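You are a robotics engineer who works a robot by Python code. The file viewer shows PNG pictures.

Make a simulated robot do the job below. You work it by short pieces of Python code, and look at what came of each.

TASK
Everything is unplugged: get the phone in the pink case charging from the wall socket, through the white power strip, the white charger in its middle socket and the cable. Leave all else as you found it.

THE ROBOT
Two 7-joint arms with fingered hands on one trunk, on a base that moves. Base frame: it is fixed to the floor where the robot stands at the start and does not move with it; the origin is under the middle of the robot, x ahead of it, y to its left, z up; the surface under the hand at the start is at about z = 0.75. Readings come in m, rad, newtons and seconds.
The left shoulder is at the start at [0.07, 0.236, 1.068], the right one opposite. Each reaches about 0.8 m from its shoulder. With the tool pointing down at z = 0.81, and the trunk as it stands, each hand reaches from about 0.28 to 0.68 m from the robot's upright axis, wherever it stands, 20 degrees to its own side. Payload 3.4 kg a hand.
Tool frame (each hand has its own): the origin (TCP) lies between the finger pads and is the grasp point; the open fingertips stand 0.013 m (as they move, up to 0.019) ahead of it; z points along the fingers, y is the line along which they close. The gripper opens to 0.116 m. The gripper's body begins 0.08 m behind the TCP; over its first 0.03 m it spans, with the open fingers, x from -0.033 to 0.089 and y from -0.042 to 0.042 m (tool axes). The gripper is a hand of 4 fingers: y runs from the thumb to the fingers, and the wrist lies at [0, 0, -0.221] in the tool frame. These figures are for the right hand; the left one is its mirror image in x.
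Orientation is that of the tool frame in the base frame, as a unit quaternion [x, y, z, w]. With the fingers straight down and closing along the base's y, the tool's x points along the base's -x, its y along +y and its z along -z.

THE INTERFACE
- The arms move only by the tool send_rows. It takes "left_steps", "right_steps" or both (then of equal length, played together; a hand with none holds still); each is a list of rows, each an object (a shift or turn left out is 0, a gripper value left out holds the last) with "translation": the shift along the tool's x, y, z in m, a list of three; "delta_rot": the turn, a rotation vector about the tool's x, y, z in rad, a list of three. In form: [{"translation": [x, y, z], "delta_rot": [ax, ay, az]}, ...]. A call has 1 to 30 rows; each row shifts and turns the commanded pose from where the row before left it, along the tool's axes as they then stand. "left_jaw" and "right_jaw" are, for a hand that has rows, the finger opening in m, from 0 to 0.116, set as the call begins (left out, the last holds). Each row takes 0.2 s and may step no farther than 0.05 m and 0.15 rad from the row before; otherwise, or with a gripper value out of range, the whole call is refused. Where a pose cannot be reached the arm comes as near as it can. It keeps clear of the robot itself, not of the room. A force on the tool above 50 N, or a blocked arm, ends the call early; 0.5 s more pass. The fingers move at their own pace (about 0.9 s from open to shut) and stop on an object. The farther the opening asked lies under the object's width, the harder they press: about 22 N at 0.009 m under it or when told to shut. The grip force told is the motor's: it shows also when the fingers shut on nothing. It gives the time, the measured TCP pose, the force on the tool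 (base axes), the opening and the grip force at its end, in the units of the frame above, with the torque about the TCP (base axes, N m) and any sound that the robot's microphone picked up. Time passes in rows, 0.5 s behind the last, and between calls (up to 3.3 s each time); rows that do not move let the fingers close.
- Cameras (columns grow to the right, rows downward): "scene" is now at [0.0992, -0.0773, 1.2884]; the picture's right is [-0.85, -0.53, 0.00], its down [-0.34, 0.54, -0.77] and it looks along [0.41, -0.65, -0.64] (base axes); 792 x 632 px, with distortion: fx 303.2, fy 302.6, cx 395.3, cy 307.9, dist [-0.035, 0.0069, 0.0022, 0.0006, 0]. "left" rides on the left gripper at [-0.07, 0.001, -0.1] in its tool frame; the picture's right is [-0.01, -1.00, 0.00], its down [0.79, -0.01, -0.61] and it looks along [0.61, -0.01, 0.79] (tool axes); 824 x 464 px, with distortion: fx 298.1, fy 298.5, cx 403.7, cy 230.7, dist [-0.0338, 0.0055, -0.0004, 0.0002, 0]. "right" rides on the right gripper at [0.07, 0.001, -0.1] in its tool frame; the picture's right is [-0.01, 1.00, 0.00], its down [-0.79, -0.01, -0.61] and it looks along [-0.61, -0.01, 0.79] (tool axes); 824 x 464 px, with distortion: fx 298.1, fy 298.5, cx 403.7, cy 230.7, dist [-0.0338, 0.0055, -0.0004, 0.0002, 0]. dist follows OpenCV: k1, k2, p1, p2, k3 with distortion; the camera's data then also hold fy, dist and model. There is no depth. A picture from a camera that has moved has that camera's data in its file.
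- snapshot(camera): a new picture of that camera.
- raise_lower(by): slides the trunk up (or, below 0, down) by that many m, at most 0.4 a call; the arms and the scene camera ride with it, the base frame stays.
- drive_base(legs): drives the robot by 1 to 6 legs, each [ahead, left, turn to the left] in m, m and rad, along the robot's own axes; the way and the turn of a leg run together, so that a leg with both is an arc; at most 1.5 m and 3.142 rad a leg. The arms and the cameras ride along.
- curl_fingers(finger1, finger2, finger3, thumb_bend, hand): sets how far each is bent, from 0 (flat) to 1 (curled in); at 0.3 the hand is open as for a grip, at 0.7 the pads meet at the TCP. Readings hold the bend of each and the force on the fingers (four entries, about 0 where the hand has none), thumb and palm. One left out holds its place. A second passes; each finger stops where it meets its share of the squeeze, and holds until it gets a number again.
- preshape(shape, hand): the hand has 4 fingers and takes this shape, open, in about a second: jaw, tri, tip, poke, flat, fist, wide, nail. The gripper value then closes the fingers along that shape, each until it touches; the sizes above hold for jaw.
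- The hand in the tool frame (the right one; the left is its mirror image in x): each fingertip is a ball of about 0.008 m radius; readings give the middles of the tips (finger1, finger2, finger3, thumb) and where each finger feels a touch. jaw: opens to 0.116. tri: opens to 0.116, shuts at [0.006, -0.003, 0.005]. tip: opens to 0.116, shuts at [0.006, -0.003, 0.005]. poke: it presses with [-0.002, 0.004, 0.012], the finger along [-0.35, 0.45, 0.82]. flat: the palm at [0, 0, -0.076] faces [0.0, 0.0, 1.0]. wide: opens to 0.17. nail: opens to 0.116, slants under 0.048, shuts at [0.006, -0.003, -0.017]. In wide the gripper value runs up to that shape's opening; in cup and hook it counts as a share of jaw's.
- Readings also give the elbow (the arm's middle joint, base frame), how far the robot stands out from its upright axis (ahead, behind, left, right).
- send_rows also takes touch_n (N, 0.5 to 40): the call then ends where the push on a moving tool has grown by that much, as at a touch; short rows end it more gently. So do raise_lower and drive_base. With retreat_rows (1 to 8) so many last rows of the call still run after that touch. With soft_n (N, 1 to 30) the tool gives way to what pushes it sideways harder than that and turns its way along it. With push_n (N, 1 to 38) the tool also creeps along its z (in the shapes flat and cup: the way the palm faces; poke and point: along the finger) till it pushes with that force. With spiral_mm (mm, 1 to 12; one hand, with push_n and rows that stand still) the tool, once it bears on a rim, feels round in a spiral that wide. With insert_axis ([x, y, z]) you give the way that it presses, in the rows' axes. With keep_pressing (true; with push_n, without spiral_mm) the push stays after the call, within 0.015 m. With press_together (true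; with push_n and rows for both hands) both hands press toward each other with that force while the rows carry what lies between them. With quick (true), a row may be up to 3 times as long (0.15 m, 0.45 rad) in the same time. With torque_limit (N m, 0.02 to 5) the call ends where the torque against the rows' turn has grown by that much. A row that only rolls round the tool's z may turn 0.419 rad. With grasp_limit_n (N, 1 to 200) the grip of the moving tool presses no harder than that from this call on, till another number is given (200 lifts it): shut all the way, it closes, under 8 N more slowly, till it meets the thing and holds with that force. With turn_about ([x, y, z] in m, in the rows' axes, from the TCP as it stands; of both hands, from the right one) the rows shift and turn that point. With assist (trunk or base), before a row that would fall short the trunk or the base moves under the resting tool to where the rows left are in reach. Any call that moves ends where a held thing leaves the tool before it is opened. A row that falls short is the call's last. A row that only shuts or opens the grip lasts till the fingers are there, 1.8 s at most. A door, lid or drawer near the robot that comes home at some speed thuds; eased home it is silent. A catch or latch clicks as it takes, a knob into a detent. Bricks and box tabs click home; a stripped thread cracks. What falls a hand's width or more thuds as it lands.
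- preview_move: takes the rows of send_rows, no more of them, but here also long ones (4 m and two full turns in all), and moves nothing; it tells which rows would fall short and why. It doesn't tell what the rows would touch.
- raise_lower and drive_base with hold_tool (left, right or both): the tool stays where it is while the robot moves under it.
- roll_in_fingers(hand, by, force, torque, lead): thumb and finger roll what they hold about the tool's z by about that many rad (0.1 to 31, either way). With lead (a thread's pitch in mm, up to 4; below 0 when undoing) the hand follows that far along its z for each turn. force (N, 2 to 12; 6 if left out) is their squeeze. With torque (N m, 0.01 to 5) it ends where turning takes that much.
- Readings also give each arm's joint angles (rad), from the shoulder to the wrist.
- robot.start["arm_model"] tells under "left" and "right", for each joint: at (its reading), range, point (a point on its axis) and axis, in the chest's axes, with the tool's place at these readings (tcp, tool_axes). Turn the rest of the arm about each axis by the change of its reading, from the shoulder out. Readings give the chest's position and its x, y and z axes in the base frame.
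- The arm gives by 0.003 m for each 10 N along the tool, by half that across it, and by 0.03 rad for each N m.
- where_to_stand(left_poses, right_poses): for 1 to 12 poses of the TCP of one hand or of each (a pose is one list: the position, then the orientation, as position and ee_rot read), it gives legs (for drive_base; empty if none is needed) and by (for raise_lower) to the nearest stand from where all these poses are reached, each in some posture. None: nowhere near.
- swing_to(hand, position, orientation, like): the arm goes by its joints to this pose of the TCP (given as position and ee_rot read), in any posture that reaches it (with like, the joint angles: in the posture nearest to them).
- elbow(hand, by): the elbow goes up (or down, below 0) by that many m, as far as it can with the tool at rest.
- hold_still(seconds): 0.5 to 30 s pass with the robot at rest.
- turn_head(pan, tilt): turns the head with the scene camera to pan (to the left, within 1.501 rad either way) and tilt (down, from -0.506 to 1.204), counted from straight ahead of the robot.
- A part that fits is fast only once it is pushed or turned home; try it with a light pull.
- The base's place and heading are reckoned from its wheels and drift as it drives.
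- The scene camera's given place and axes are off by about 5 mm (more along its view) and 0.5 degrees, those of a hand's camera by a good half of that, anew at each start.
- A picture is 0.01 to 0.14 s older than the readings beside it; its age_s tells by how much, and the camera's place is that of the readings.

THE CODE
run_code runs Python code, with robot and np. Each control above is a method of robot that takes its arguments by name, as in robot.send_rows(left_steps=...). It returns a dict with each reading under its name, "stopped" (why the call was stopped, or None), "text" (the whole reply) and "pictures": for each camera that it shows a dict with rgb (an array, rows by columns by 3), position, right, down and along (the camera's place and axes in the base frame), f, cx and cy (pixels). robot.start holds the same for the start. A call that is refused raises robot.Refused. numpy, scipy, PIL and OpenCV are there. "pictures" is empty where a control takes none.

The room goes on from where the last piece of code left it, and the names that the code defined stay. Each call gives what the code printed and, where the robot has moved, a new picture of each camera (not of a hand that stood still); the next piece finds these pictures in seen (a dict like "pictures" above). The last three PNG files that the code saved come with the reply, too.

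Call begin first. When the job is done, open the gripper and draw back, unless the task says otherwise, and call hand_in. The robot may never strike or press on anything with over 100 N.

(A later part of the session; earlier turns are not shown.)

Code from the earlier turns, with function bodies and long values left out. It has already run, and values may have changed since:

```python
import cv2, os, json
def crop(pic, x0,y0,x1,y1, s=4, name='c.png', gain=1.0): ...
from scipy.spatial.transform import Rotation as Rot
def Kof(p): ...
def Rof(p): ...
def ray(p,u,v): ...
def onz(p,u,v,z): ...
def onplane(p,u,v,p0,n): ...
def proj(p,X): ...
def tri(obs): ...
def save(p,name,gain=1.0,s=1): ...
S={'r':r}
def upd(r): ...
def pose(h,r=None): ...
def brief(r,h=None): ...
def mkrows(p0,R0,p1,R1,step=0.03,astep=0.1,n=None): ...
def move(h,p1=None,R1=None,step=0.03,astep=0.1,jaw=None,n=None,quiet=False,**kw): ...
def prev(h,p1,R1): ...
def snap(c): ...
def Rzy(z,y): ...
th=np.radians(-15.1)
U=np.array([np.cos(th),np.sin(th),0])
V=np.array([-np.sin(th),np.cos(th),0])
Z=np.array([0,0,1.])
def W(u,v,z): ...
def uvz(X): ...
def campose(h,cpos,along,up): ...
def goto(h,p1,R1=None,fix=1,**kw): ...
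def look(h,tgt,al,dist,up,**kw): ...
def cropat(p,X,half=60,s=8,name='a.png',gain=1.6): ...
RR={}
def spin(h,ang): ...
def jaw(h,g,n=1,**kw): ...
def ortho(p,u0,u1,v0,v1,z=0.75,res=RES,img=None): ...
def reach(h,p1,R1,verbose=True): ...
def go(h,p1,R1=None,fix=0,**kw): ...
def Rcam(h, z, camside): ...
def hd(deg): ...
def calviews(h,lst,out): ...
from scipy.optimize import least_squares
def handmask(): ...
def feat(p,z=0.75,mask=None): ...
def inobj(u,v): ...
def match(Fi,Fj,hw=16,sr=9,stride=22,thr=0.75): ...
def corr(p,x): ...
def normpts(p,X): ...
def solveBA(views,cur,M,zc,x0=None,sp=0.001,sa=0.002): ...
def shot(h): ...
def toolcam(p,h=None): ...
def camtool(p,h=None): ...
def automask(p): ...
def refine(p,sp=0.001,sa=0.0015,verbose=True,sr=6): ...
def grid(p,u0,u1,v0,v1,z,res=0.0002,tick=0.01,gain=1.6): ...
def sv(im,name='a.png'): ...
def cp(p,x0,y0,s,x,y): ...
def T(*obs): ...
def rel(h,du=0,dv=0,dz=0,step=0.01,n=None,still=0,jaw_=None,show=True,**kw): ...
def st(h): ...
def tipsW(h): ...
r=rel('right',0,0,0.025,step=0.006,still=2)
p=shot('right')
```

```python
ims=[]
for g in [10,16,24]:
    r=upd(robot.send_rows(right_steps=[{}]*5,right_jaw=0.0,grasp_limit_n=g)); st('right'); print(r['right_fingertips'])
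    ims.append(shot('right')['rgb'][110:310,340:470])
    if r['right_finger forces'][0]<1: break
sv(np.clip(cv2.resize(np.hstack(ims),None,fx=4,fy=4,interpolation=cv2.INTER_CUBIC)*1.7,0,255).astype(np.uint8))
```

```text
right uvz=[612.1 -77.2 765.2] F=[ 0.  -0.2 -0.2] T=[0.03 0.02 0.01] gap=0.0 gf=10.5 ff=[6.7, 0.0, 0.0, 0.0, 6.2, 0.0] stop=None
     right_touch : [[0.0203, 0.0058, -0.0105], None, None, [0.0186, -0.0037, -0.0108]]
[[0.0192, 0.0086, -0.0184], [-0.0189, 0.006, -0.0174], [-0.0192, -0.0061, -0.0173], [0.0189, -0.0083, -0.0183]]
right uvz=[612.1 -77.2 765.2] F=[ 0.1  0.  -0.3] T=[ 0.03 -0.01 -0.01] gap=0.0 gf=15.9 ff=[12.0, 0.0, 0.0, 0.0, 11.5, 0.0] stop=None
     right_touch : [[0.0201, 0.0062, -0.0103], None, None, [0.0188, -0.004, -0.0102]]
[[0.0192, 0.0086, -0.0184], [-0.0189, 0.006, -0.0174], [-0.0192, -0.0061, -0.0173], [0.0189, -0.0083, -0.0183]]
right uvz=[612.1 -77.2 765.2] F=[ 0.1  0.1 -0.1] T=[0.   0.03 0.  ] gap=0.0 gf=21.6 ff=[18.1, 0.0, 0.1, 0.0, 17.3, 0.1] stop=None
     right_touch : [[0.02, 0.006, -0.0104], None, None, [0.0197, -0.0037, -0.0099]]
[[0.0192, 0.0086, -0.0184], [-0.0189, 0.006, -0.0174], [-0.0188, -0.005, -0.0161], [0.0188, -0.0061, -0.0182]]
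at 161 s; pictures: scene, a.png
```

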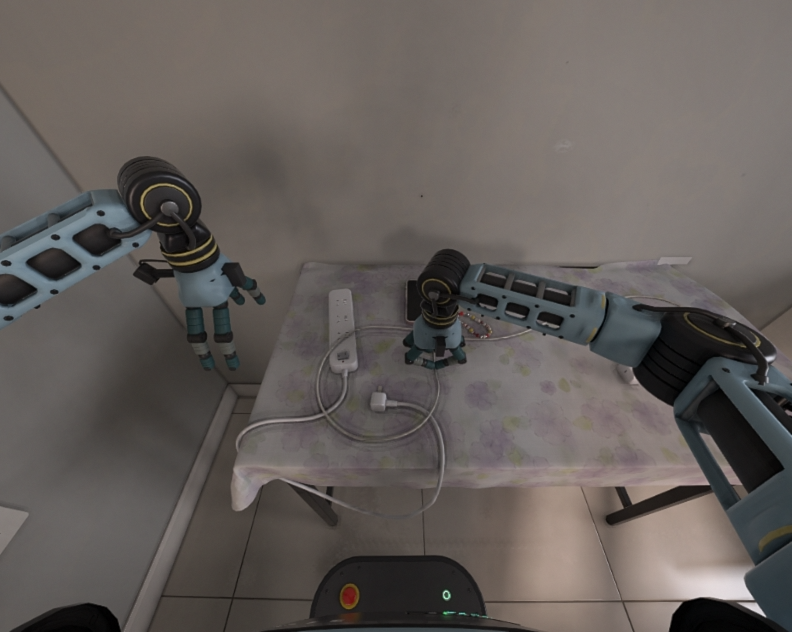

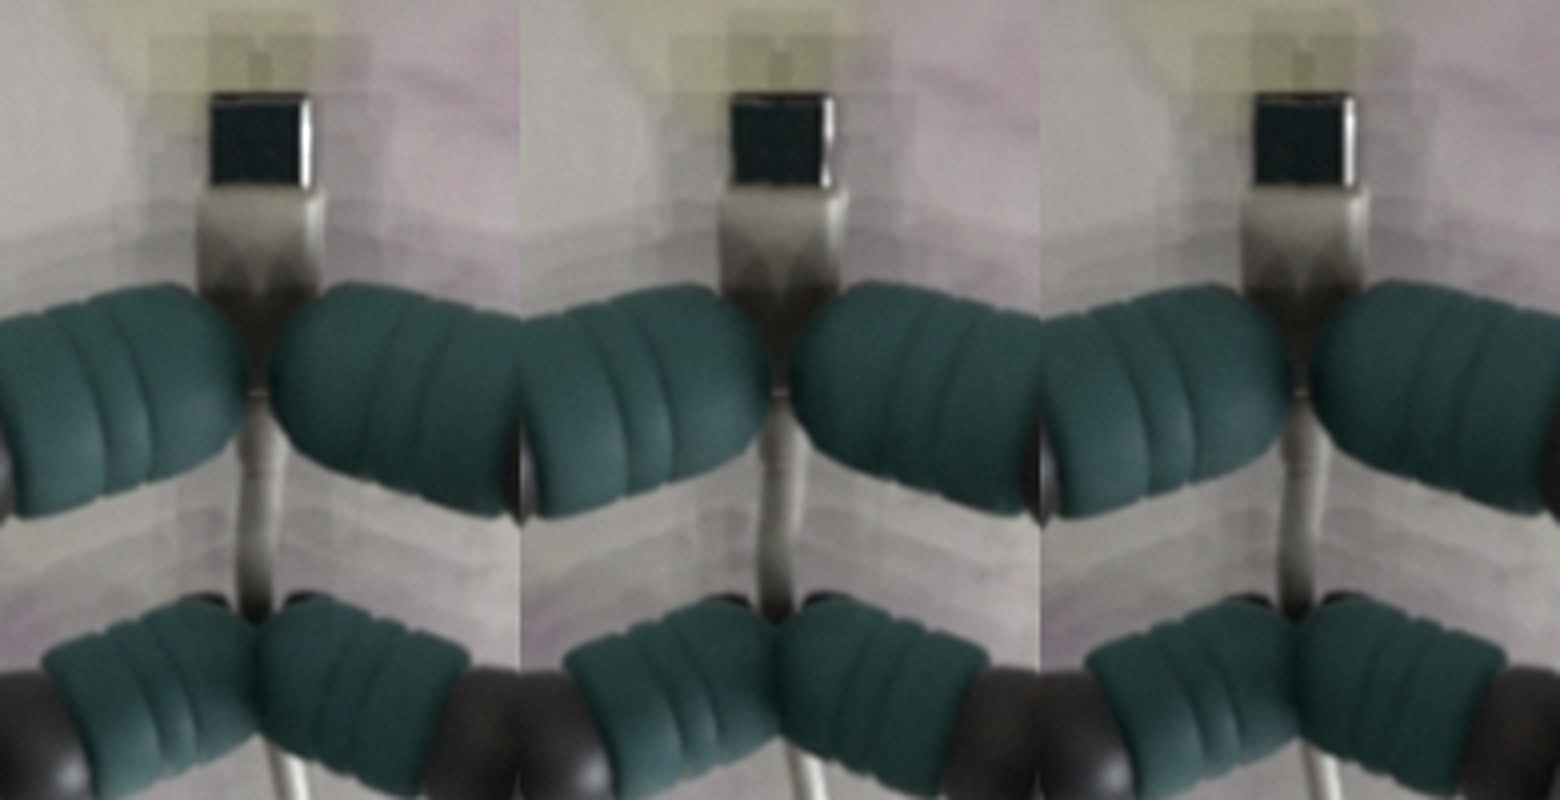

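```python
r=upd(robot.send_rows(right_steps=[{}]*2,right_jaw=0.0,grasp_limit_n=16))
go('right',W(0.61,-0.10,0.90),Rcam('right',-Z,hd(-20)),step=0.012); st('right')
a=snap('scene')
go('right',W(0.61,-0.16,1.0),Rcam('right',-Z,hd(-60)),step=0.012); st('right')
b=snap('scene')
sv(np.clip(cv2.resize(np.hstack([a['rgb'][200:540,220:560],b['rgb'][200:540,220:560]]),None,fx=2.3,fy=2.3,interpolation=cv2.INTER_CUBIC)*1.5,0,255).astype(np.uint8))
```

```text
right at [ 0.6097 -0.1001  0.9011] err mm [-0.3 -0.1  1.1] ang [ 0.004 -0.001 -0.001] F [0.1, -1.1, -0.9] stop None
right uvz=[ 609.7 -100.1  901.1] F=[ 0.4 -1.  -0.9] T=[ 0.03  0.02 -0.01] gap=0.0 gf=16.3 ff=[13.5, 0.1, 0.0, 0.0, 12.2, 0.0] stop=None
     right_touch : [[0.0192, 0.006, -0.0107], None, None, [0.019, -0.0039, -0.0107]]
right at [ 0.6102 -0.1589  1.0013] err mm [0.2 1.1 1.3] ang [-0.002  0.004 -0.001] F [0.2, 0.6, -0.5] stop None
right uvz=[ 610.2 -158.9 1001.3] F=[ 0.   0.6 -0.5] T=[-0.01 -0.    0.  ] gap=0.0 gf=16.0 ff=[13.8, 0.0, 0.0, 0.0, 12.3, 0.0] stop=None
     right_touch : [[0.019, 0.006, -0.0107], None, None, [0.0191, -0.0041, -0.0102]]
at 167 s; pictures: scene, right, a.png
```

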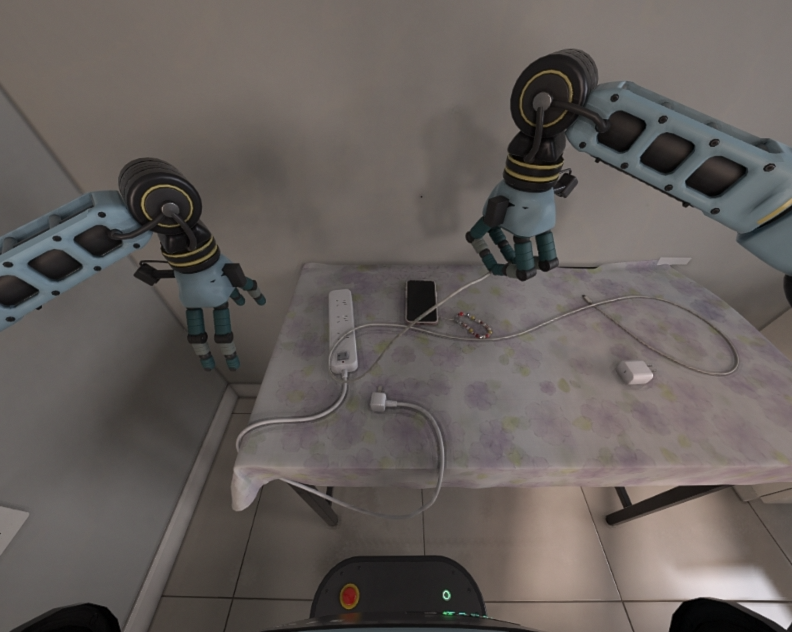

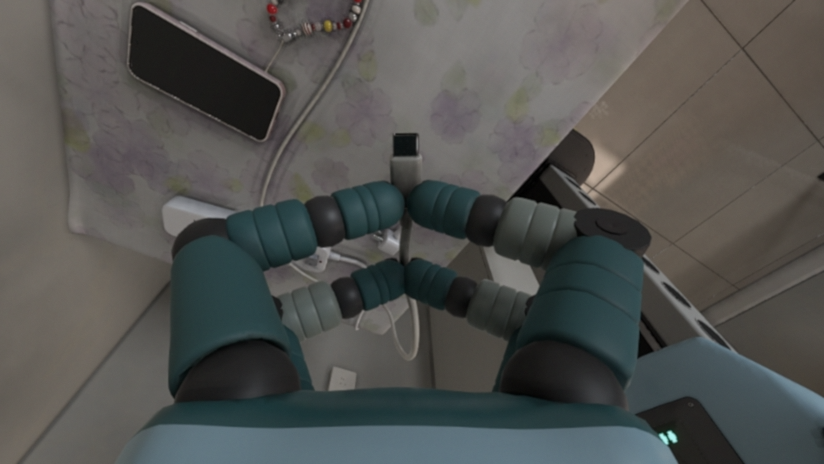

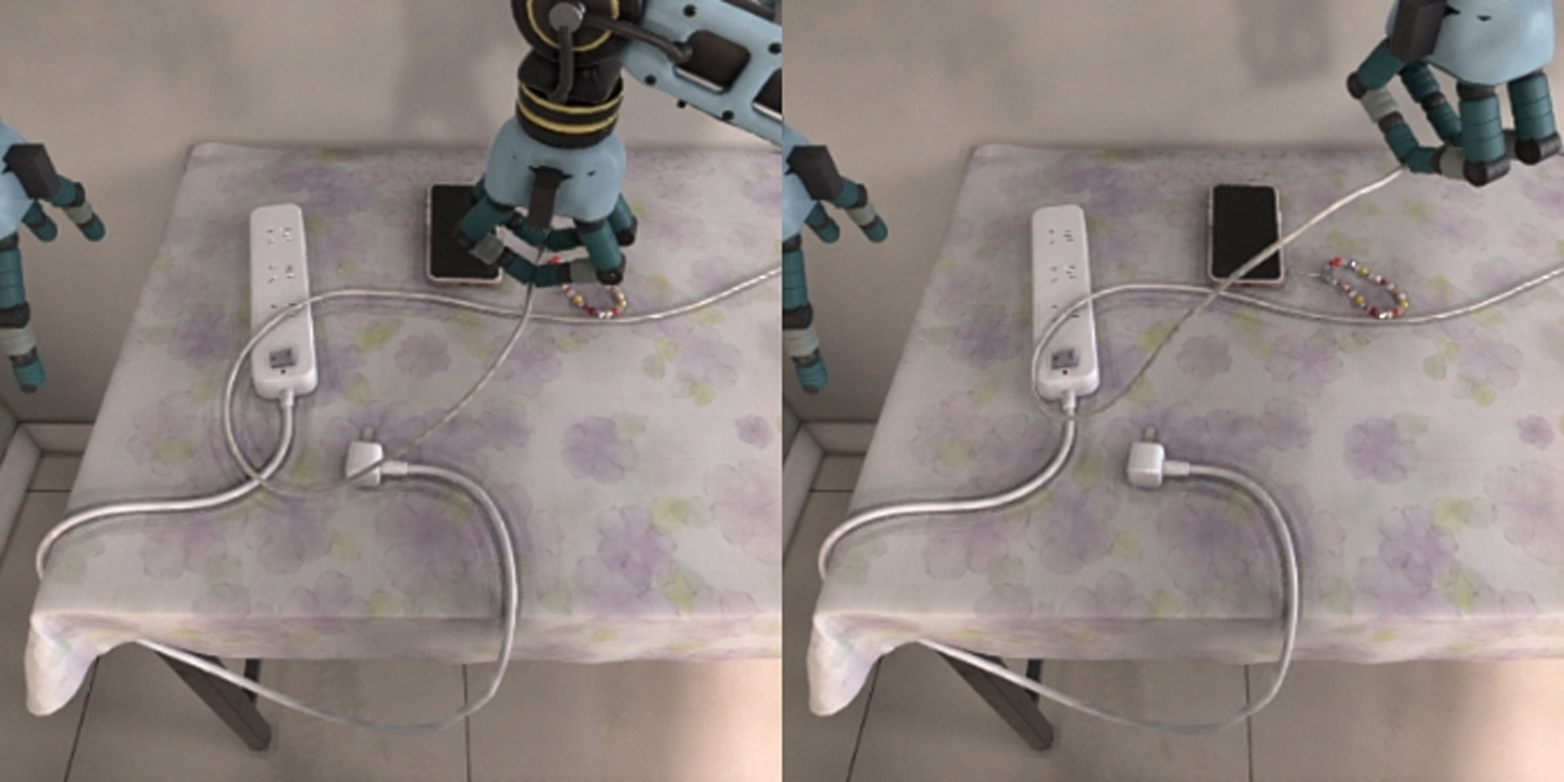

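```python
go('right',W(0.635,-0.30,0.95),Rcam('right',-Z,hd(-85)),step=0.012)
a=snap('scene')
go('right',W(0.635,-0.38,0.80),Rcam('right',-Z,hd(-90)),step=0.012); st('right')
b=snap('scene')
sv(np.clip(cv2.resize(np.hstack([a['rgb'][200:540,260:640],b['rgb'][200:540,260:640]]),None,fx=2,fy=2,interpolation=cv2.INTER_CUBIC)*1.5,0,255).astype(np.uint8))
```

```text
right at [ 0.6338 -0.2992  0.948 ] err mm [-1.2  0.8 -2. ] ang [-0.002 -0.001 -0.001] F [-1.0, 0.4, 0.5] stop None
right at [ 0.6364 -0.3811  0.7997] err mm [ 1.4 -1.1 -0.3] ang [ 0.004 -0.002  0.006] F [-0.5, -0.4, -0.3] stop None
right uvz=[ 636.4 -381.1  799.7] F=[-0.4 -0.5 -0.3] T=[0.04 0.   0.01] gap=0.0 gf=15.9 ff=[14.1, 0.0, 0.1, 0.1, 12.5, 0.0] stop=None
     right_touch : [[0.0195, 0.0059, -0.0111], None, None, [0.0188, -0.0043, -0.0112]]
at 175 s; pictures: scene, right, a.png
```

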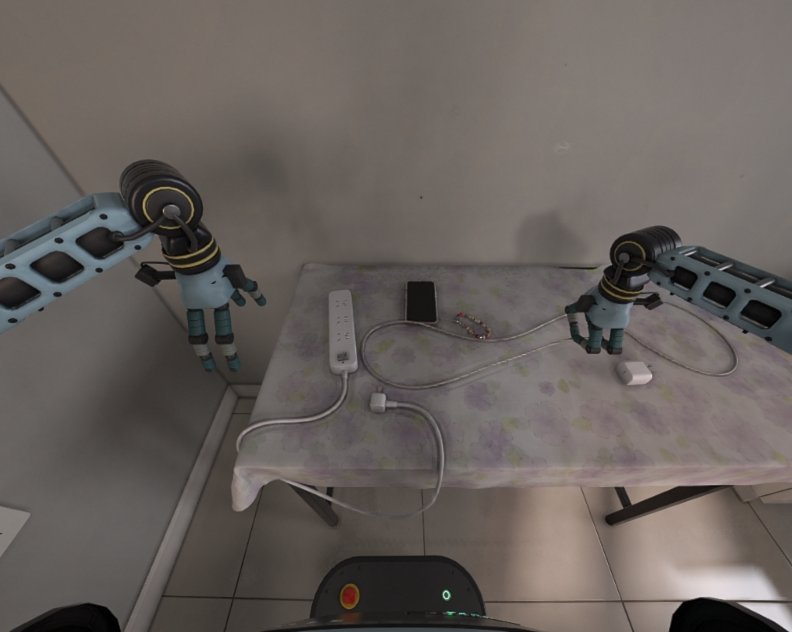

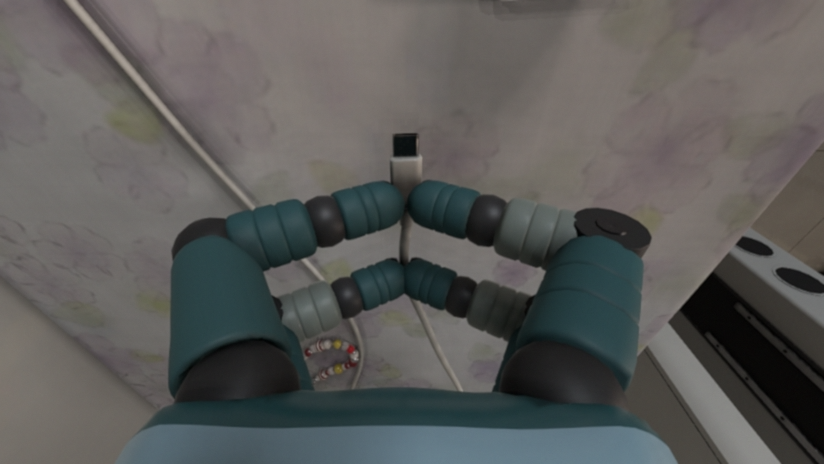

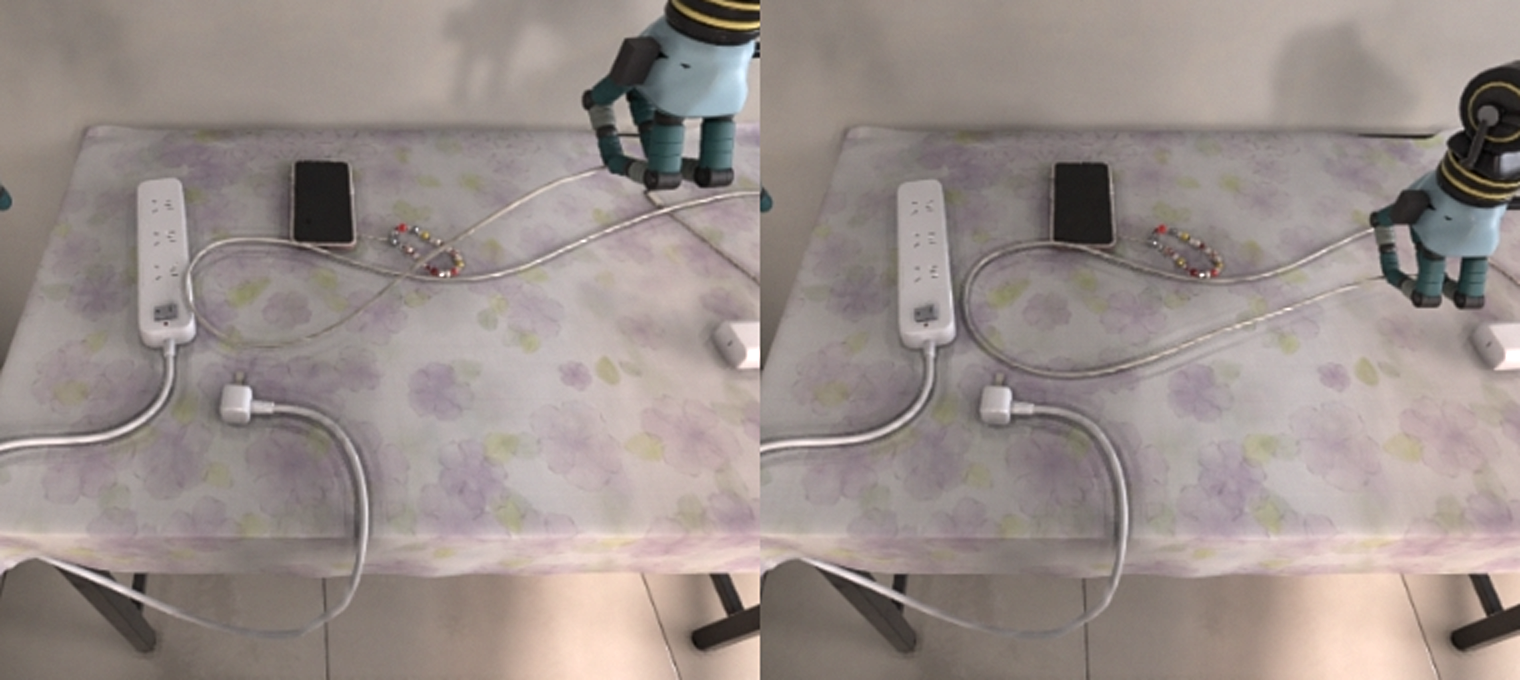

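```python
rel('right',0,0,-0.05,step=0.01)
r=rel('right',0,0,-0.015,step=0.002,touch_n=2.0)
r=jaw('right',0.024,n=3); st('right')
rel('right',0,0,0.07,step=0.012)
p=refine(shot('right')); sv(grid(p,0.56,0.72,-0.48,-0.30,0.7545,res=0.0002))
```

```text
right uvz=[ 634.7 -381.2  749. ] F=[-0.1  0.1 -0.4] T=[0.02 0.03 0.01] gap=0.0 gf=15.5 ff=[14.0, 0.1, 0.0, 0.0, 12.6, 0.0] stop=None
     right_touch : [[0.0191, 0.0059, -0.0109], None, None, [0.0188, -0.0032, -0.0114]]
right uvz=[ 635.1 -383.4  742.9] F=[-0.2  0.8 -0.2] T=[-0.03  0.    0.  ] gap=0.0 gf=16.3 ff=[14.0, 0.0, 0.0, 0.0, 12.6, 0.0] stop=stopped in row 6 (right hand): the force on the tool changed by as much as was asked; the commanded pose now lies on the row's line, as far along as the tool got
     right_touch : [[0.0191, 0.0055, -0.0114], None, None, [0.0191, -0.0033, -0.0107]]
     stopped in row 6 (right hand) : the force on the tool changed by as much as was asked; the commanded pose now lies on the row's line, as far along as the tool got
right uvz=[ 635.  -383.5  742.9] F=[-0.2  0.1  0.2] T=[ 0.   -0.01  0.01] gap=0.0242 gf=0.0 ff=[0.0, 0.0, 0.0, 0.0, 0.0, 0.1] stop=None
right uvz=[ 634.8 -380.   815.3] F=[-0.5  0.4 -0.6] T=[ 0.02 -0.    0.04] gap=0.0241 gf=0.0 ff=[0.0, 0.0, 0.0, 0.0, 0.1, 0.1] stop=None
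refine n 49 shift [-0.1 -2.2 -0.4  0.3  0.3 -0.7] med 0.09
at 182 s; pictures: scene, right, a.png
```

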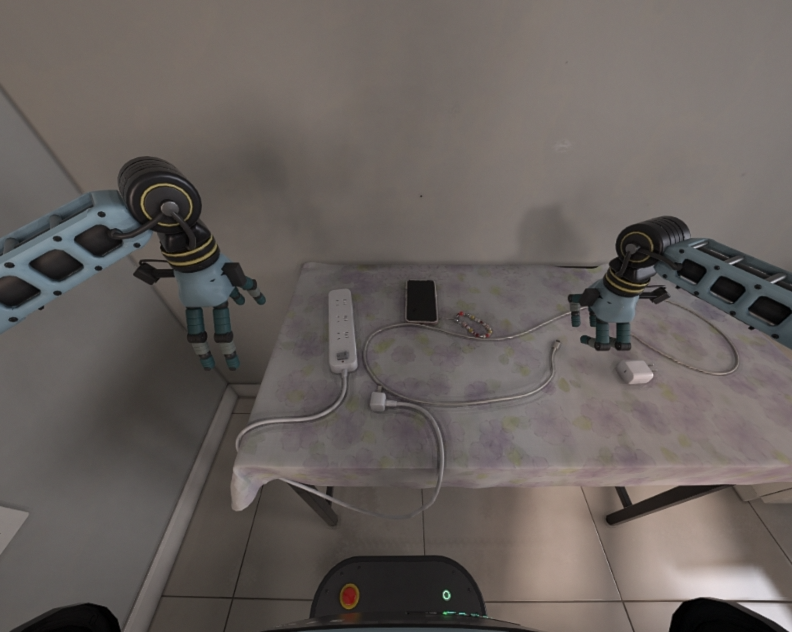

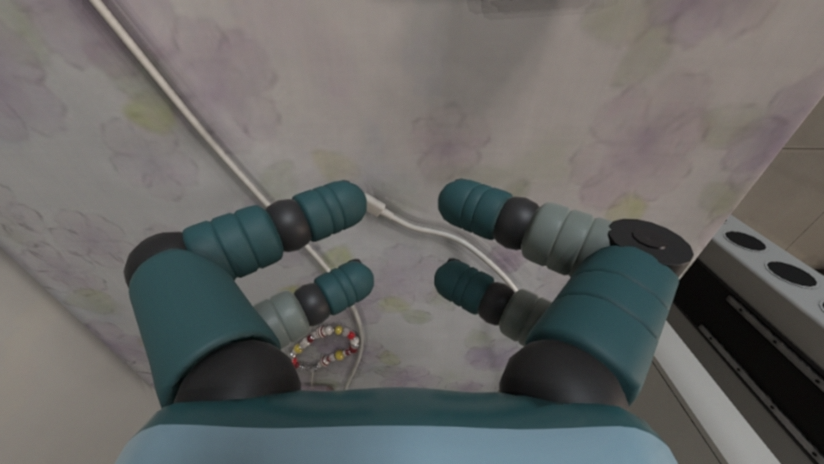

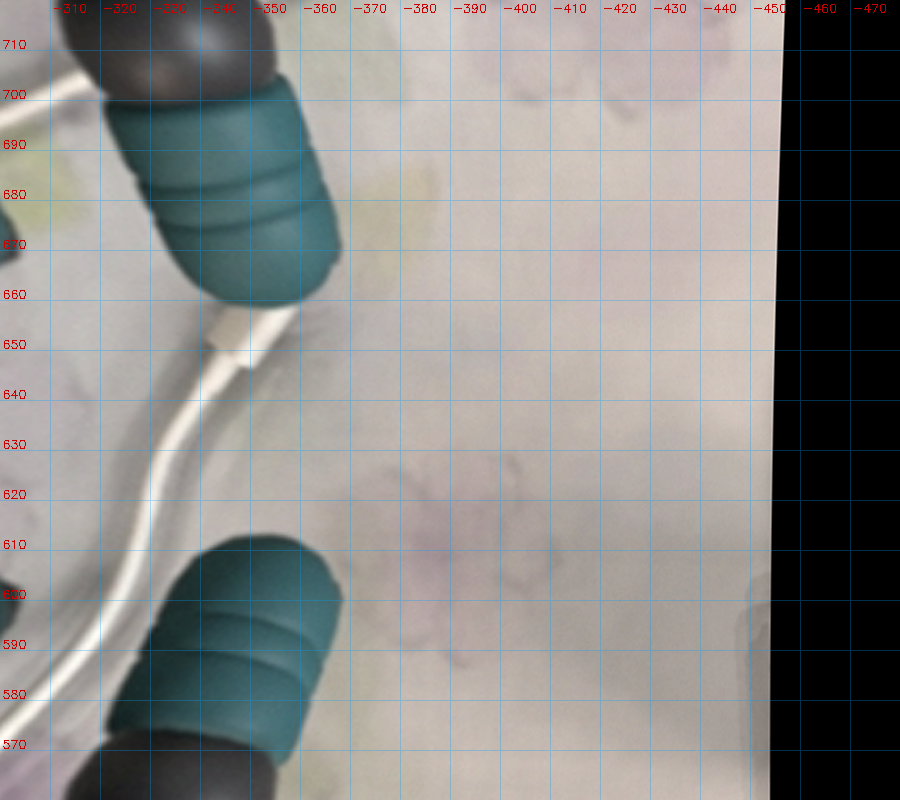

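```python
r=upd(robot.preshape(shape='jaw',hand='right'))
r=upd(robot.send_rows(right_steps=[{}],right_jaw=0.116,grasp_limit_n=200))
go('right',W(0.6,-0.25,0.88),Rcam('right',-Z,hd(-90)))
go('right',W(0.53,-0.03,0.83),Rcam('right',-Z*np.cos(0.5)-V*np.sin(0.5),hd(-90)))
p=refine(shot('right')); RR[6]=p
go('right',W(0.54,-0.03,0.83),Rcam('right',-Z,hd(-10)))
q=refine(shot('right')); RR[7]=q
sv(np.hstack([grid(p,0.42,0.62,-0.13,0.07,0.76,res=0.0003),grid(q,0.42,0.62,-0.13,0.07,0.76,res=0.0003)]))
```

```text
right at [ 0.6006 -0.2491  0.8773] err mm [ 0.6  0.9 -2.7] ang [-0.002  0.003  0.   ] F [0.1, -0.1, -0.1] stop None
right at [ 0.5291 -0.0306  0.8323] err mm [-0.9 -0.6  2.3] ang [ 0.    -0.001 -0.002] F [0.7, 0.8, 0.2] stop None
refine n 50 shift [ 0.8 -1.5  0.3 -0.1  1.3  0.6] med 0.09
right at [ 0.5391 -0.0303  0.8288] err mm [-0.9 -0.3 -1.2] ang [ 0.003  0.003 -0.002] F [0.2, -0.3, 0.0] stop None
refine n 61 shift [ 1.6  1.5 -0.5  1.  -0.2  1.9] med 0.13
at 191 s; pictures: scene, right, a.png
```

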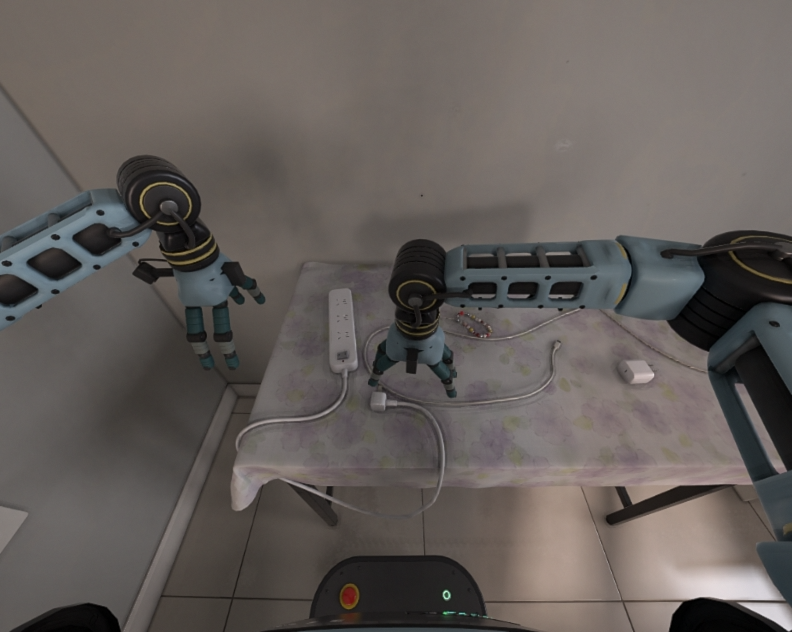

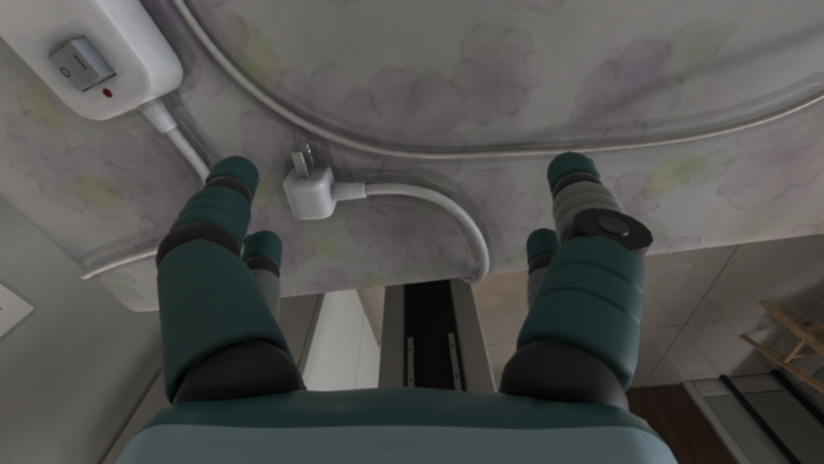

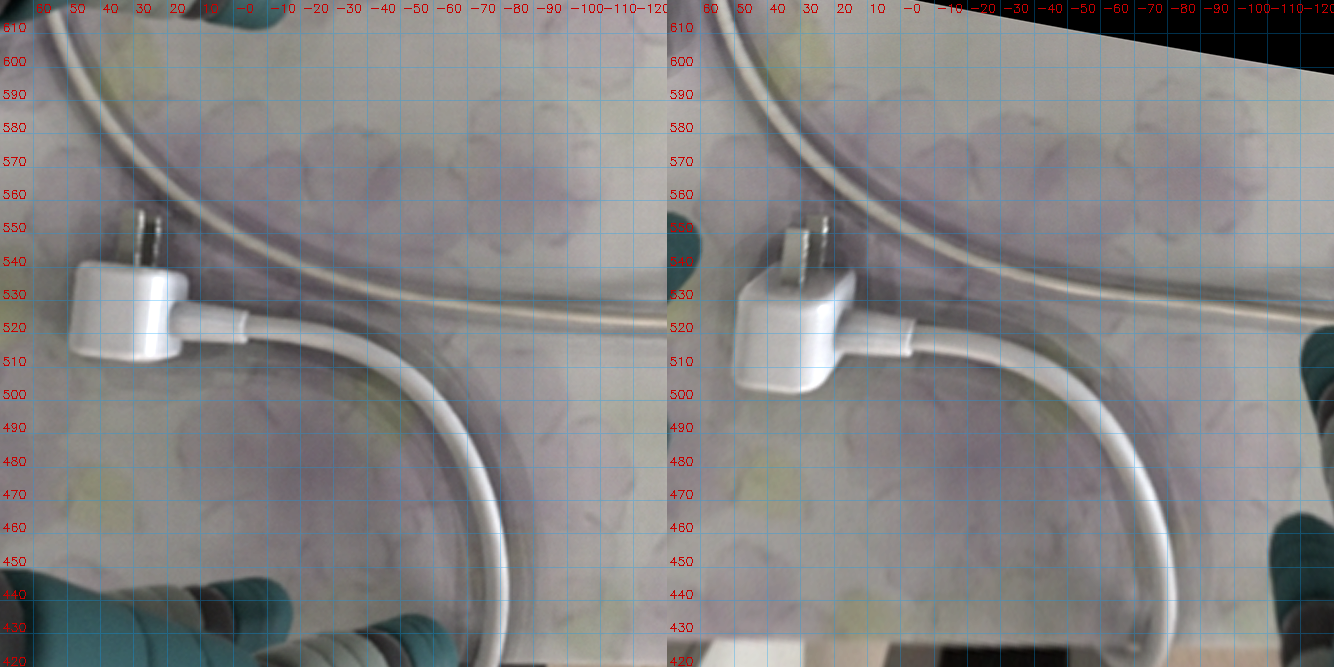

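```python
go('right',W(0.55,-0.15,0.92),Rcam('right',-Z,hd(-108)))
def Rwall(pitch,yaw=0):
    a=np.radians(pitch); d=hd(90+yaw); return Rcam('left',d*np.cos(a)-Z*np.sin(a),Z*np.cos(a)+d*np.sin(a))
go('left',W(0.40,0.50,0.85),Rwall(60)); print(S['r']['left_joint angles'],uvz(S['r']['left_elbow']))
go('left',W(0.345,0.58,0.70),Rwall(20)); print(S['r']['left_joint angles'],uvz(S['r']['left_elbow']))
WS=[shot('left')]
r=upd(robot.turn_head(pan=1.0,tilt=0.75))
```

```text
right at [ 0.5516 -0.1518  0.9213] err mm [ 1.6 -1.8  1.3] ang [ 0.001  0.003 -0.004] F [0.3, 0.0, 0.5] stop None
left at [0.3991 0.4971 0.8513] err mm [-0.9 -2.9  1.3] ang [-0.002  0.002  0.004] F [0.3, -0.5, 0.3] stop None
[1.384, 1.974, -1.538, 2.447, -2.093, 1.674, 0.487] [0.1166 0.4994 1.0888]
UNREACH left hand would fall short: row 11, 12 (row 11: joint 1 at its end (1 is at the shoulder); short by 0.007 m and 0.017 rad; another posture of the arm reaches the last pose; with assist the robot looks for a place from which the rows are in reach)
Traceback (most recent call last):
  File "code32", line 6, in <module>
    go('left',W(0.345,0.58,0.70),Rwall(20)); print(S['r']['left_joint angles'],uvz(S['r']['left_elbow']))
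    ~~^^^^^^^^^^^^^^^^^^^^^^^^^^^^^^^^^^^^^
  File "code17", line 10, in go
    if not reach(h,p1,R1): raise RuntimeError('unreachable')
                           ^^^^^^^^^^^^^^^^^^^^^^^^^^^^^^^^^
RuntimeError: unreachable
at 198 s; pictures: scene, right, left
```

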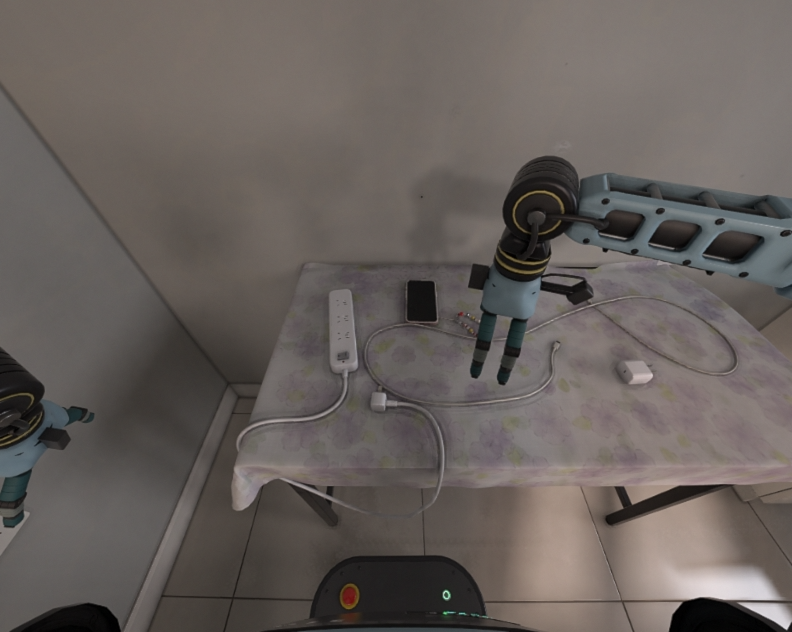

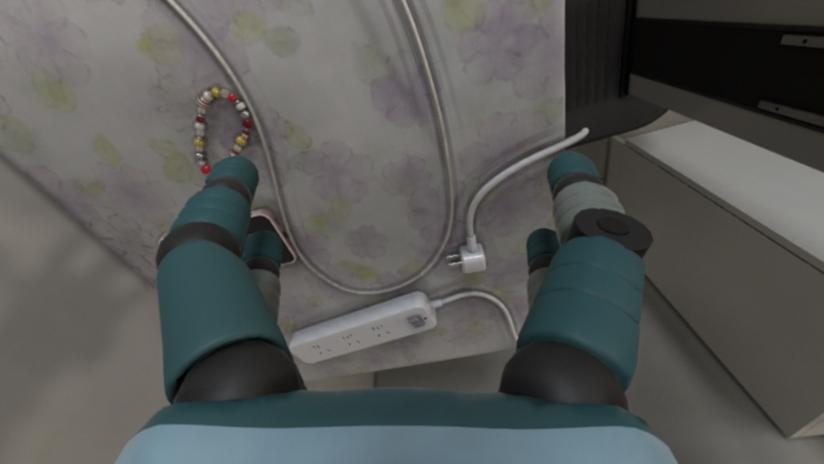

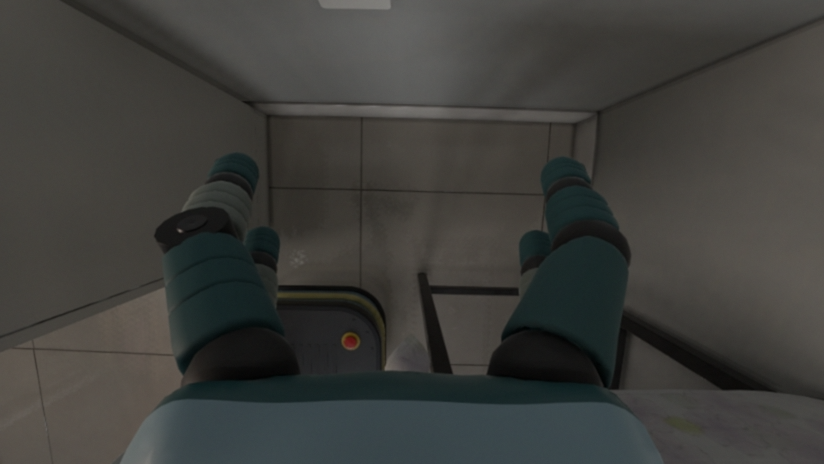

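```python
AM=robot.start['arm_model']
def fk(h,q):
    m=AM[h]; R=np.eye(3); t=np.zeros(3); pts=[]
    for i in range(7):
        a=np.array(m['axis'][i]);a=a/np.linalg.norm(a); p=np.array(m['point'][i])
        pts.append(R@p+t)
        Ri=Rot.from_rotvec(a*(q[i]-m['at'][i])).as_matrix()
        t=R@(p-Ri@p)+t; R=R@Ri
    return R@np.array(m['tcp'])+t, R@np.array(m['tool_axes']).T, np.array(pts)
def chest(r=None):
    r=r or S['r']; return np.array(r['chest position']),np.array(r['chest axes']).T
def ik(h,p,R,ch=None,n=40,seed=0):
    c,Rc=ch or chest(); pl=Rc.T@(p-c); Rl=Rc.T@R.as_matrix(); lo,hi=np.array(AM[h]['range']).T; rng=np.random.default_rng(seed); out=[]
    for k in range(n):
        q0=lo+(hi-lo)*rng.uniform(0.1,0.9,7)
        def res(q):
            a,b,_=fk(h,q); return np.r_[(a-pl)*5,Rot.from_matrix(b@Rl.T).as_rotvec(),(q-q0)*0.003]
        s=least_squares(res,q0,bounds=(lo,hi),max_nfev=50)
        if np.linalg.norm(s.fun[:6])<0.003:
            out.append((np.minimum(s.x-lo,hi-s.x).min(),s.x,uvz(c+Rc@fk(h,s.x)[2][3])))
    return sorted(out,key=lambda a:-a[0])
c,Rc=chest(); a,b,pts=fk('left',S['r']['left_joint angles']); print(c+Rc@a,S['r']['left_position'],uvz(c+Rc@pts[3]))
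for m,q,e in ik('left',W(0.34,0.67,0.62),Rwall(13))[:14]: print(round(m,2),np.round(q,2),np.round(e,2))
```

```text
[0.5132 0.3776 0.8501] [0.5148, 0.376, 0.8513] [0.1178 0.5014 1.0875]
0.49 [-0.32  1.07 -0.63  1.4  -0.28 -1.52 -2.18] [0.17 0.47 0.92]
0.46 [ 0.42  1.21 -1.67  1.4   0.11 -1.55 -1.88] [0.24 0.48 0.96]
0.46 [ 0.21  1.21 -1.39  1.4   0.02 -1.55 -1.95] [0.23 0.48 0.95]
0.43 [-0.28  0.03  0.7   1.4   1.74  0.8   0.29] [0.14 0.26 0.8 ]
0.38 [-0.23 -0.02  0.77  1.4   1.68  0.74  0.27] [0.15 0.25 0.8 ]
0.25 [ 0.75 -0.15  2.13  1.4  -1.22  0.43  2.01] [0.37 0.22 0.86]
0.23 [ 0.89 -0.05  2.33  1.4   1.66 -0.59 -1.06] [0.4  0.25 0.88]
0.2 [ 0.03 -0.2   1.15  1.4   1.26  0.45  0.33] [0.22 0.21 0.8 ]
0.19 [ 0.04 -0.21  1.17  1.4  -1.91 -0.44 -2.81] [0.22 0.21 0.8 ]
0.17 [ 0.58 -0.23  1.88  1.4  -0.73  0.29  1.73] [0.34 0.2  0.84]
0.16 [ 0.56 -0.24  1.86  1.4   2.49 -0.27 -1.47] [0.33 0.2  0.84]
0.14 [ 0.47 -0.26  1.74  1.4  -0.28  0.24  1.39] [0.31 0.19 0.83]
0.14 [ 0.95  0.01  2.43  1.4   1.56 -0.66 -1.06] [0.41 0.26 0.9 ]
0.1 [ 0.33 -0.27  1.55  1.4  -2.76 -0.24 -2.26] [0.28 0.19 0.82]
at 198 s; pictures: none, as the robot has not moved
```

```python
def ikfam(h,p,R,q0,ch=None):
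    c,Rc=ch or chest(); pl=Rc.T@(p-c); Rl=Rc.T@R.as_matrix(); lo,hi=np.array(AM[h]['range']).T
    def res(q):
        a,b,_=fk(h,q); m=np.minimum(q-lo,hi-q)
        return np.r_[(a-pl)*50,10*Rot.from_matrix(b@Rl.T).as_rotvec(),0.3*np.maximum(0.7-m,0)**2,(q-q0)*0.003]
    s=least_squares(res,np.clip(q0,lo+1e-3,hi-1e-3),bounds=(lo,hi),max_nfev=80)
    return np.linalg.norm(s.fun[:6])<0.03,np.minimum(s.x-lo,hi-s.x).min(),s.x,uvz(c+Rc@fk(h,s.x)[2][3])
def chat(u,v,head,z=1.065): return W(u,v,z),Rot.from_rotvec([0,0,th+np.radians(head)]).as_matrix()
for (u,v,hh,z) in [(0.127,0,0,1.065),(0.127,0,0,0.9),(0.127,0,30,1.065),(0.127,0,45,1.065),(0.127,0,45,0.92),(0.127,0,60,1.065),(0.127,0,60,0.92),(0.127,-0.1,0,0.95),(0.127,-0.1,30,0.95),(0.127,0,30,0.92)]:
    print((u,v,hh,z))
    for tp in [W(0.34,0.58,0.65),W(0.34,0.69,0.62)]:
        ok,m,q,e=ikfam('left',tp,Rwall(13),np.array([0.6,1.2,-1.5,1.6,-2.4,1.2,0.5]),chat(u,v,hh,z)); print('   ',ok,round(m,2),np.round(q,2),np.round(e,2))
```

```text
(0.127, 0, 0, 1.065)
    True 0.09 [ 1.03  1.14 -2.37  1.76 -2.78  1.82  1.46] [0.3  0.48 0.98]
    True 0.05 [ 0.92  1.15 -2.35  1.38 -2.82  1.46  1.42] [0.29 0.48 0.97]
(0.127, 0, 0, 0.9)
    True 0.17 [-0.81  2.22 -0.4   2.35 -2.49  1.75  1.58] [0.33 0.46 0.99]
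    True 0.21 [-0.82  2.14 -0.57  2.   -2.65  1.44  1.51] [0.31 0.48 0.97]
(0.127, 0, 30, 1.065)
    True 0.14 [ 1.23  0.49 -2.43  1.44 -2.72  1.74  1.17] [0.21 0.45 0.96]
    True 0.09 [ 1.12  0.5  -2.42  1.   -2.77  1.37  1.09] [0.2  0.45 0.94]
(0.127, 0, 45, 1.065)
    True 0.14 [ 1.21  0.14 -2.42  1.15 -2.72  1.61  1.01] [0.17 0.41 0.95]
    True 0.13 [ 0.96  0.04 -2.42  0.38 -2.73  1.11  0.86] [0.16 0.36 0.89]
(0.127, 0, 45, 0.92)
    True 0.18 [ 1.63  0.33 -2.38  1.69 -2.61  1.78  0.92] [0.14 0.45 0.92]
    True 0.13 [ 1.53  0.4  -2.39  1.33 -2.73  1.46  0.81] [0.13 0.46 0.89]
(0.127, 0, 60, 1.065)
    True 0.1 [ 1.07 -0.21 -2.43  0.69 -2.76  1.39  0.82] [0.13 0.33 0.92]
    False 0.07 [ 0.94 -0.21 -2.44  0.2  -2.79  0.88  0.74] [0.12 0.31 0.89]
(0.127, 0, 60, 0.92)
    True 0.24 [ 1.57 -0.02 -2.32  1.38 -2.61  1.63  0.78] [0.11 0.4  0.9 ]
    True 0.18 [ 1.4  -0.02 -2.35  0.88 -2.69  1.25  0.66] [0.11 0.39 0.85]
(0.127, -0.1, 0, 0.95)
    True 0.18 [-0.9   2.06 -0.46  1.97 -2.68  1.5   1.49] [0.3  0.39 1.  ]
    False 0.0 [ 1.44  1.47 -2.57  1.38 -2.86  1.3   1.06] [0.24 0.41 0.92]
(0.127, -0.1, 30, 0.95)
    True 0.04 [ 1.58  0.83 -2.44  1.66 -2.82  1.62  0.9 ] [0.14 0.4  0.93]
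    True 0.03 [ 1.43  0.77 -2.42  1.16 -2.83  1.23  0.87] [0.16 0.4  0.9 ]
(0.127, 0, 30, 0.92)
    True 0.09 [ 1.66  0.73 -2.45  1.95 -2.68  1.91  1.01] [0.17 0.49 0.92]
    True 0.03 [ 1.58  0.84 -2.44  1.63 -2.83  1.59  0.89] [0.14 0.5  0.9 ]
at 198 s; pictures: none, as the robot has not moved
```

```python
def fkW(h,q,ch=None):
    c,Rc=ch or chest(); a,b,pts=fk(h,q); return c+Rc@a,Rot.from_matrix(Rc@b),c+pts@Rc.T
def pathinfo(h,qa,qb,n=12):
    P=[fkW(h,qa+(qb-qa)*t) for t in np.linspace(0,1,n)]
    rot=sum((P[i][1].inv()*P[i+1][1]).magnitude() for i in range(n-1))
    return rot,np.array([uvz(p[0]) for p in P]),P
wall=ik('left',W(0.34,0.62,0.64),Rwall(13),n=60)
wall=[w for w in wall if w[0]>0.3]
for yaw in [0,30,45]:
    Y=Rot.from_rotvec([0,0,np.radians(yaw)])
    Rh=Y*Rcam('left',-Z-V,U)
    ho=[w for w in ik('left',W(0.53,0.02,0.87),Rh,n=60) if w[0]>0.2]
    res=[]
    for a in ho:
        for b in wall:
            rot,P,_=pathinfo('left',a[1],b[1],7); res.append((rot,a,b,P))
    res.sort(key=lambda t:t[0])
    print('yaw',yaw,'direct',(Rh.inv()*Rwall(13)).magnitude())
    for rot,a,b,P in res[:4]: print('  ',round(rot,2),round(a[0],2),np.round(a[1],2),np.round(a[2],2),round(b[0],2),np.round(b[1],2),np.round(b[2],2))
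```

```text
yaw 0 direct 2.441774979452322
   3.36 0.25 [ 2.1   0.76 -2.32  2.08 -0.66  0.46 -1.  ] [0.39 0.41 1.16] 0.3 [-0.36  1.1  -0.63  1.62 -0.26 -1.71 -2.19] [0.17 0.47 0.93]
   3.44 0.39 [ 1.98  0.82 -2.18  2.08 -0.86  0.53 -0.84] [0.39 0.42 1.14] 0.3 [-0.36  1.1  -0.63  1.62 -0.26 -1.71 -2.19] [0.17 0.47 0.93]
   3.45 0.42 [ 1.95  0.84 -2.15  2.08 -0.9   0.54 -0.82] [0.39 0.43 1.13] 0.3 [-0.36  1.1  -0.63  1.62 -0.26 -1.71 -2.19] [0.17 0.47 0.93]
   3.53 0.43 [ 1.65  0.92 -1.81  2.08 -1.17  0.71 -0.65] [0.38 0.44 1.08] 0.3 [-0.36  1.1  -0.63  1.62 -0.26 -1.71 -2.19] [0.17 0.47 0.93]
yaw 30 direct 2.0780653885310736
yaw 45 direct 1.91190076226859
at 198 s; pictures: none, as the robot has not moved
```

```python
def showpath(h,qs,n=6):
    for qa,qb in zip(qs[:-1],qs[1:]):
        rot,Pp,P=pathinfo(h,np.array(qa),np.array(qb),n)
        for p,R,pts in P:
            print(np.round(uvz(p),2),'z',np.round(uvz(R.apply([0,0,1])),2),'cam',np.round(uvz(R.apply([-1 if h=='left' else 1,0,0])),2),'elb',np.round(uvz(pts[3]),2),'wr',np.round(uvz(pts[5]),2))
        print('rot',rot)
qH=np.array([1.65,0.92,-1.81,2.08,-1.17,0.71,-0.65])
Rv1=Rcam('left',U*np.cos(0.5)-Z*np.sin(0.5),Z); pv1=W(0.64,0.36,0.86)
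for m,q,e in ik('left',pv1,Rv1,n=40)[:12]: print(round(m,2),np.round(q,2),np.round(e,2))
print()
for m,q,e in ik('left',W(0.34,0.62,0.64),Rwall(13),n=60)[:12]: print(round(m,2),np.round(q,2),np.round(e,2))
showpath('left',[qH,[0.2,1.2,-1.39,1.55,0.02,-1.65,-1.95]],9)
```

```text
0.24 [-0.11  0.19  0.39  2.27  0.47 -1.17  1.39] [0.19 0.3  0.8 ]
0.24 [-0.03  0.02  0.44  2.27  0.43 -1.24  1.23] [0.21 0.26 0.8 ]
0.24 [ 0.05 -0.14  0.51  2.27  0.38 -1.31  1.07] [0.24 0.21 0.8 ]
0.24 [-0.03  0.01  0.45  2.27  0.42 -1.25  1.22] [0.22 0.25 0.8 ]
0.24 [-0.2   0.43  0.32  2.27  0.5  -1.06  1.63] [0.17 0.36 0.83]
0.24 [-0.32  0.75  0.27  2.27  0.5  -0.91  1.95] [0.16 0.43 0.88]
0.24 [-0.27  0.62  0.29  2.27  0.51 -0.97  1.82] [0.17 0.4  0.86]
0.24 [-0.39  2.15 -0.25  2.27 -0.26 -0.66 -2.37] [0.28 0.47 1.19]
0.24 [-0.76  1.36  0.44  2.27  0.29 -0.67  2.72] [0.19 0.51 1.02]
0.21 [-0.17  0.36  0.34  2.27 -2.65  1.09 -1.59] [0.18 0.34 0.82]
0.2 [-0.36  0.87  0.26  2.27 -2.66  0.86 -1.07] [0.16 0.45 0.9 ]
0.17 [-0.43  1.03  0.26  2.27 -2.7   0.79 -0.88] [0.17 0.48 0.94]

0.35 [-0.59  0.76 -0.13  1.62  2.51  1.56  0.66] [0.11 0.42 0.89]
0.34 [-0.58  0.77 -0.14  1.62  2.52  1.57  0.66] [0.11 0.43 0.89]
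0.3 [-0.36  1.1  -0.63  1.62 -0.26 -1.71 -2.19] [0.17 0.47 0.93]
0.3 [-0.36 -0.1   0.64  1.62  1.75  0.87  0.21] [0.12 0.23 0.81]
0.28 [ 0.49  1.24 -1.73  1.62  0.13 -1.73 -1.87] [0.25 0.49 0.97]
0.27 [ 0.23  1.24 -1.41  1.62  0.03 -1.73 -1.95] [0.23 0.49 0.96]
0.27 [-0.34 -0.13  0.67  1.62  1.72  0.84  0.2 ] [0.13 0.22 0.81]
0.15 [ 0.94 -0.25  2.32  1.62  1.71 -0.56 -1.01] [0.4  0.19 0.9 ]
0.12 [ 0.9  -0.29  2.25  1.62  1.78 -0.51 -1.03] [0.4  0.18 0.89]
0.11 [-0.18 -0.29  0.89  1.62  1.52  0.64  0.19] [0.17 0.18 0.8 ]
0.11 [ 0.9  -0.29  2.25  1.62 -1.35  0.51  2.11] [0.4  0.18 0.89]
0.11 [ 1.04 -0.14  2.46  1.62  1.56 -0.69 -0.99] [0.42 0.22 0.92]
[0.53 0.02 0.87] z [-0.   -0.7  -0.71] cam [ 1. -0.  0.] elb [0.38 0.44 1.08] wr [0.53 0.18 1.03]
[0.57 0.01 0.87] z [ 0.15 -0.86 -0.49] cam [ 0.98  0.19 -0.02] elb [0.38 0.45 1.05] wr [0.54 0.2  0.98]
[0.63 0.03 0.85] z [ 0.41 -0.85 -0.34] cam [ 0.89  0.45 -0.05] elb [0.36 0.45 1.02] wr [0.54 0.22 0.93]
[0.68 0.1  0.81] z [ 0.68 -0.66 -0.3 ] cam [ 0.68  0.73 -0.05] elb [0.34 0.46 1.  ] wr [0.53 0.25 0.88]
[0.7  0.2  0.74] z [ 0.86 -0.34 -0.38] cam [0.38 0.93 0.03] elb [0.32 0.46 0.98] wr [0.51 0.27 0.82]
[0.67 0.32 0.67] z [ 0.87  0.06 -0.49] cam [0.05 0.98 0.22] elb [0.3  0.47 0.96] wr [0.48 0.31 0.78]
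[0.59 0.44 0.61] z [ 0.69  0.46 -0.56] cam [-0.17  0.85  0.5 ] elb [0.28 0.47 0.95] wr [0.44 0.34 0.73]
[0.47 0.55 0.59] z [ 0.37  0.78 -0.5 ] cam [-0.19  0.59  0.79] elb [0.25 0.48 0.95] wr [0.39 0.37 0.7 ]
[0.34 0.62 0.61] z [ 0.02  0.96 -0.28] cam [0.01 0.28 0.96] elb [0.23 0.48 0.95] wr [0.34 0.41 0.68]
rot 3.3202354439472797
at 198 s; pictures: none, as the robot has not moved
```

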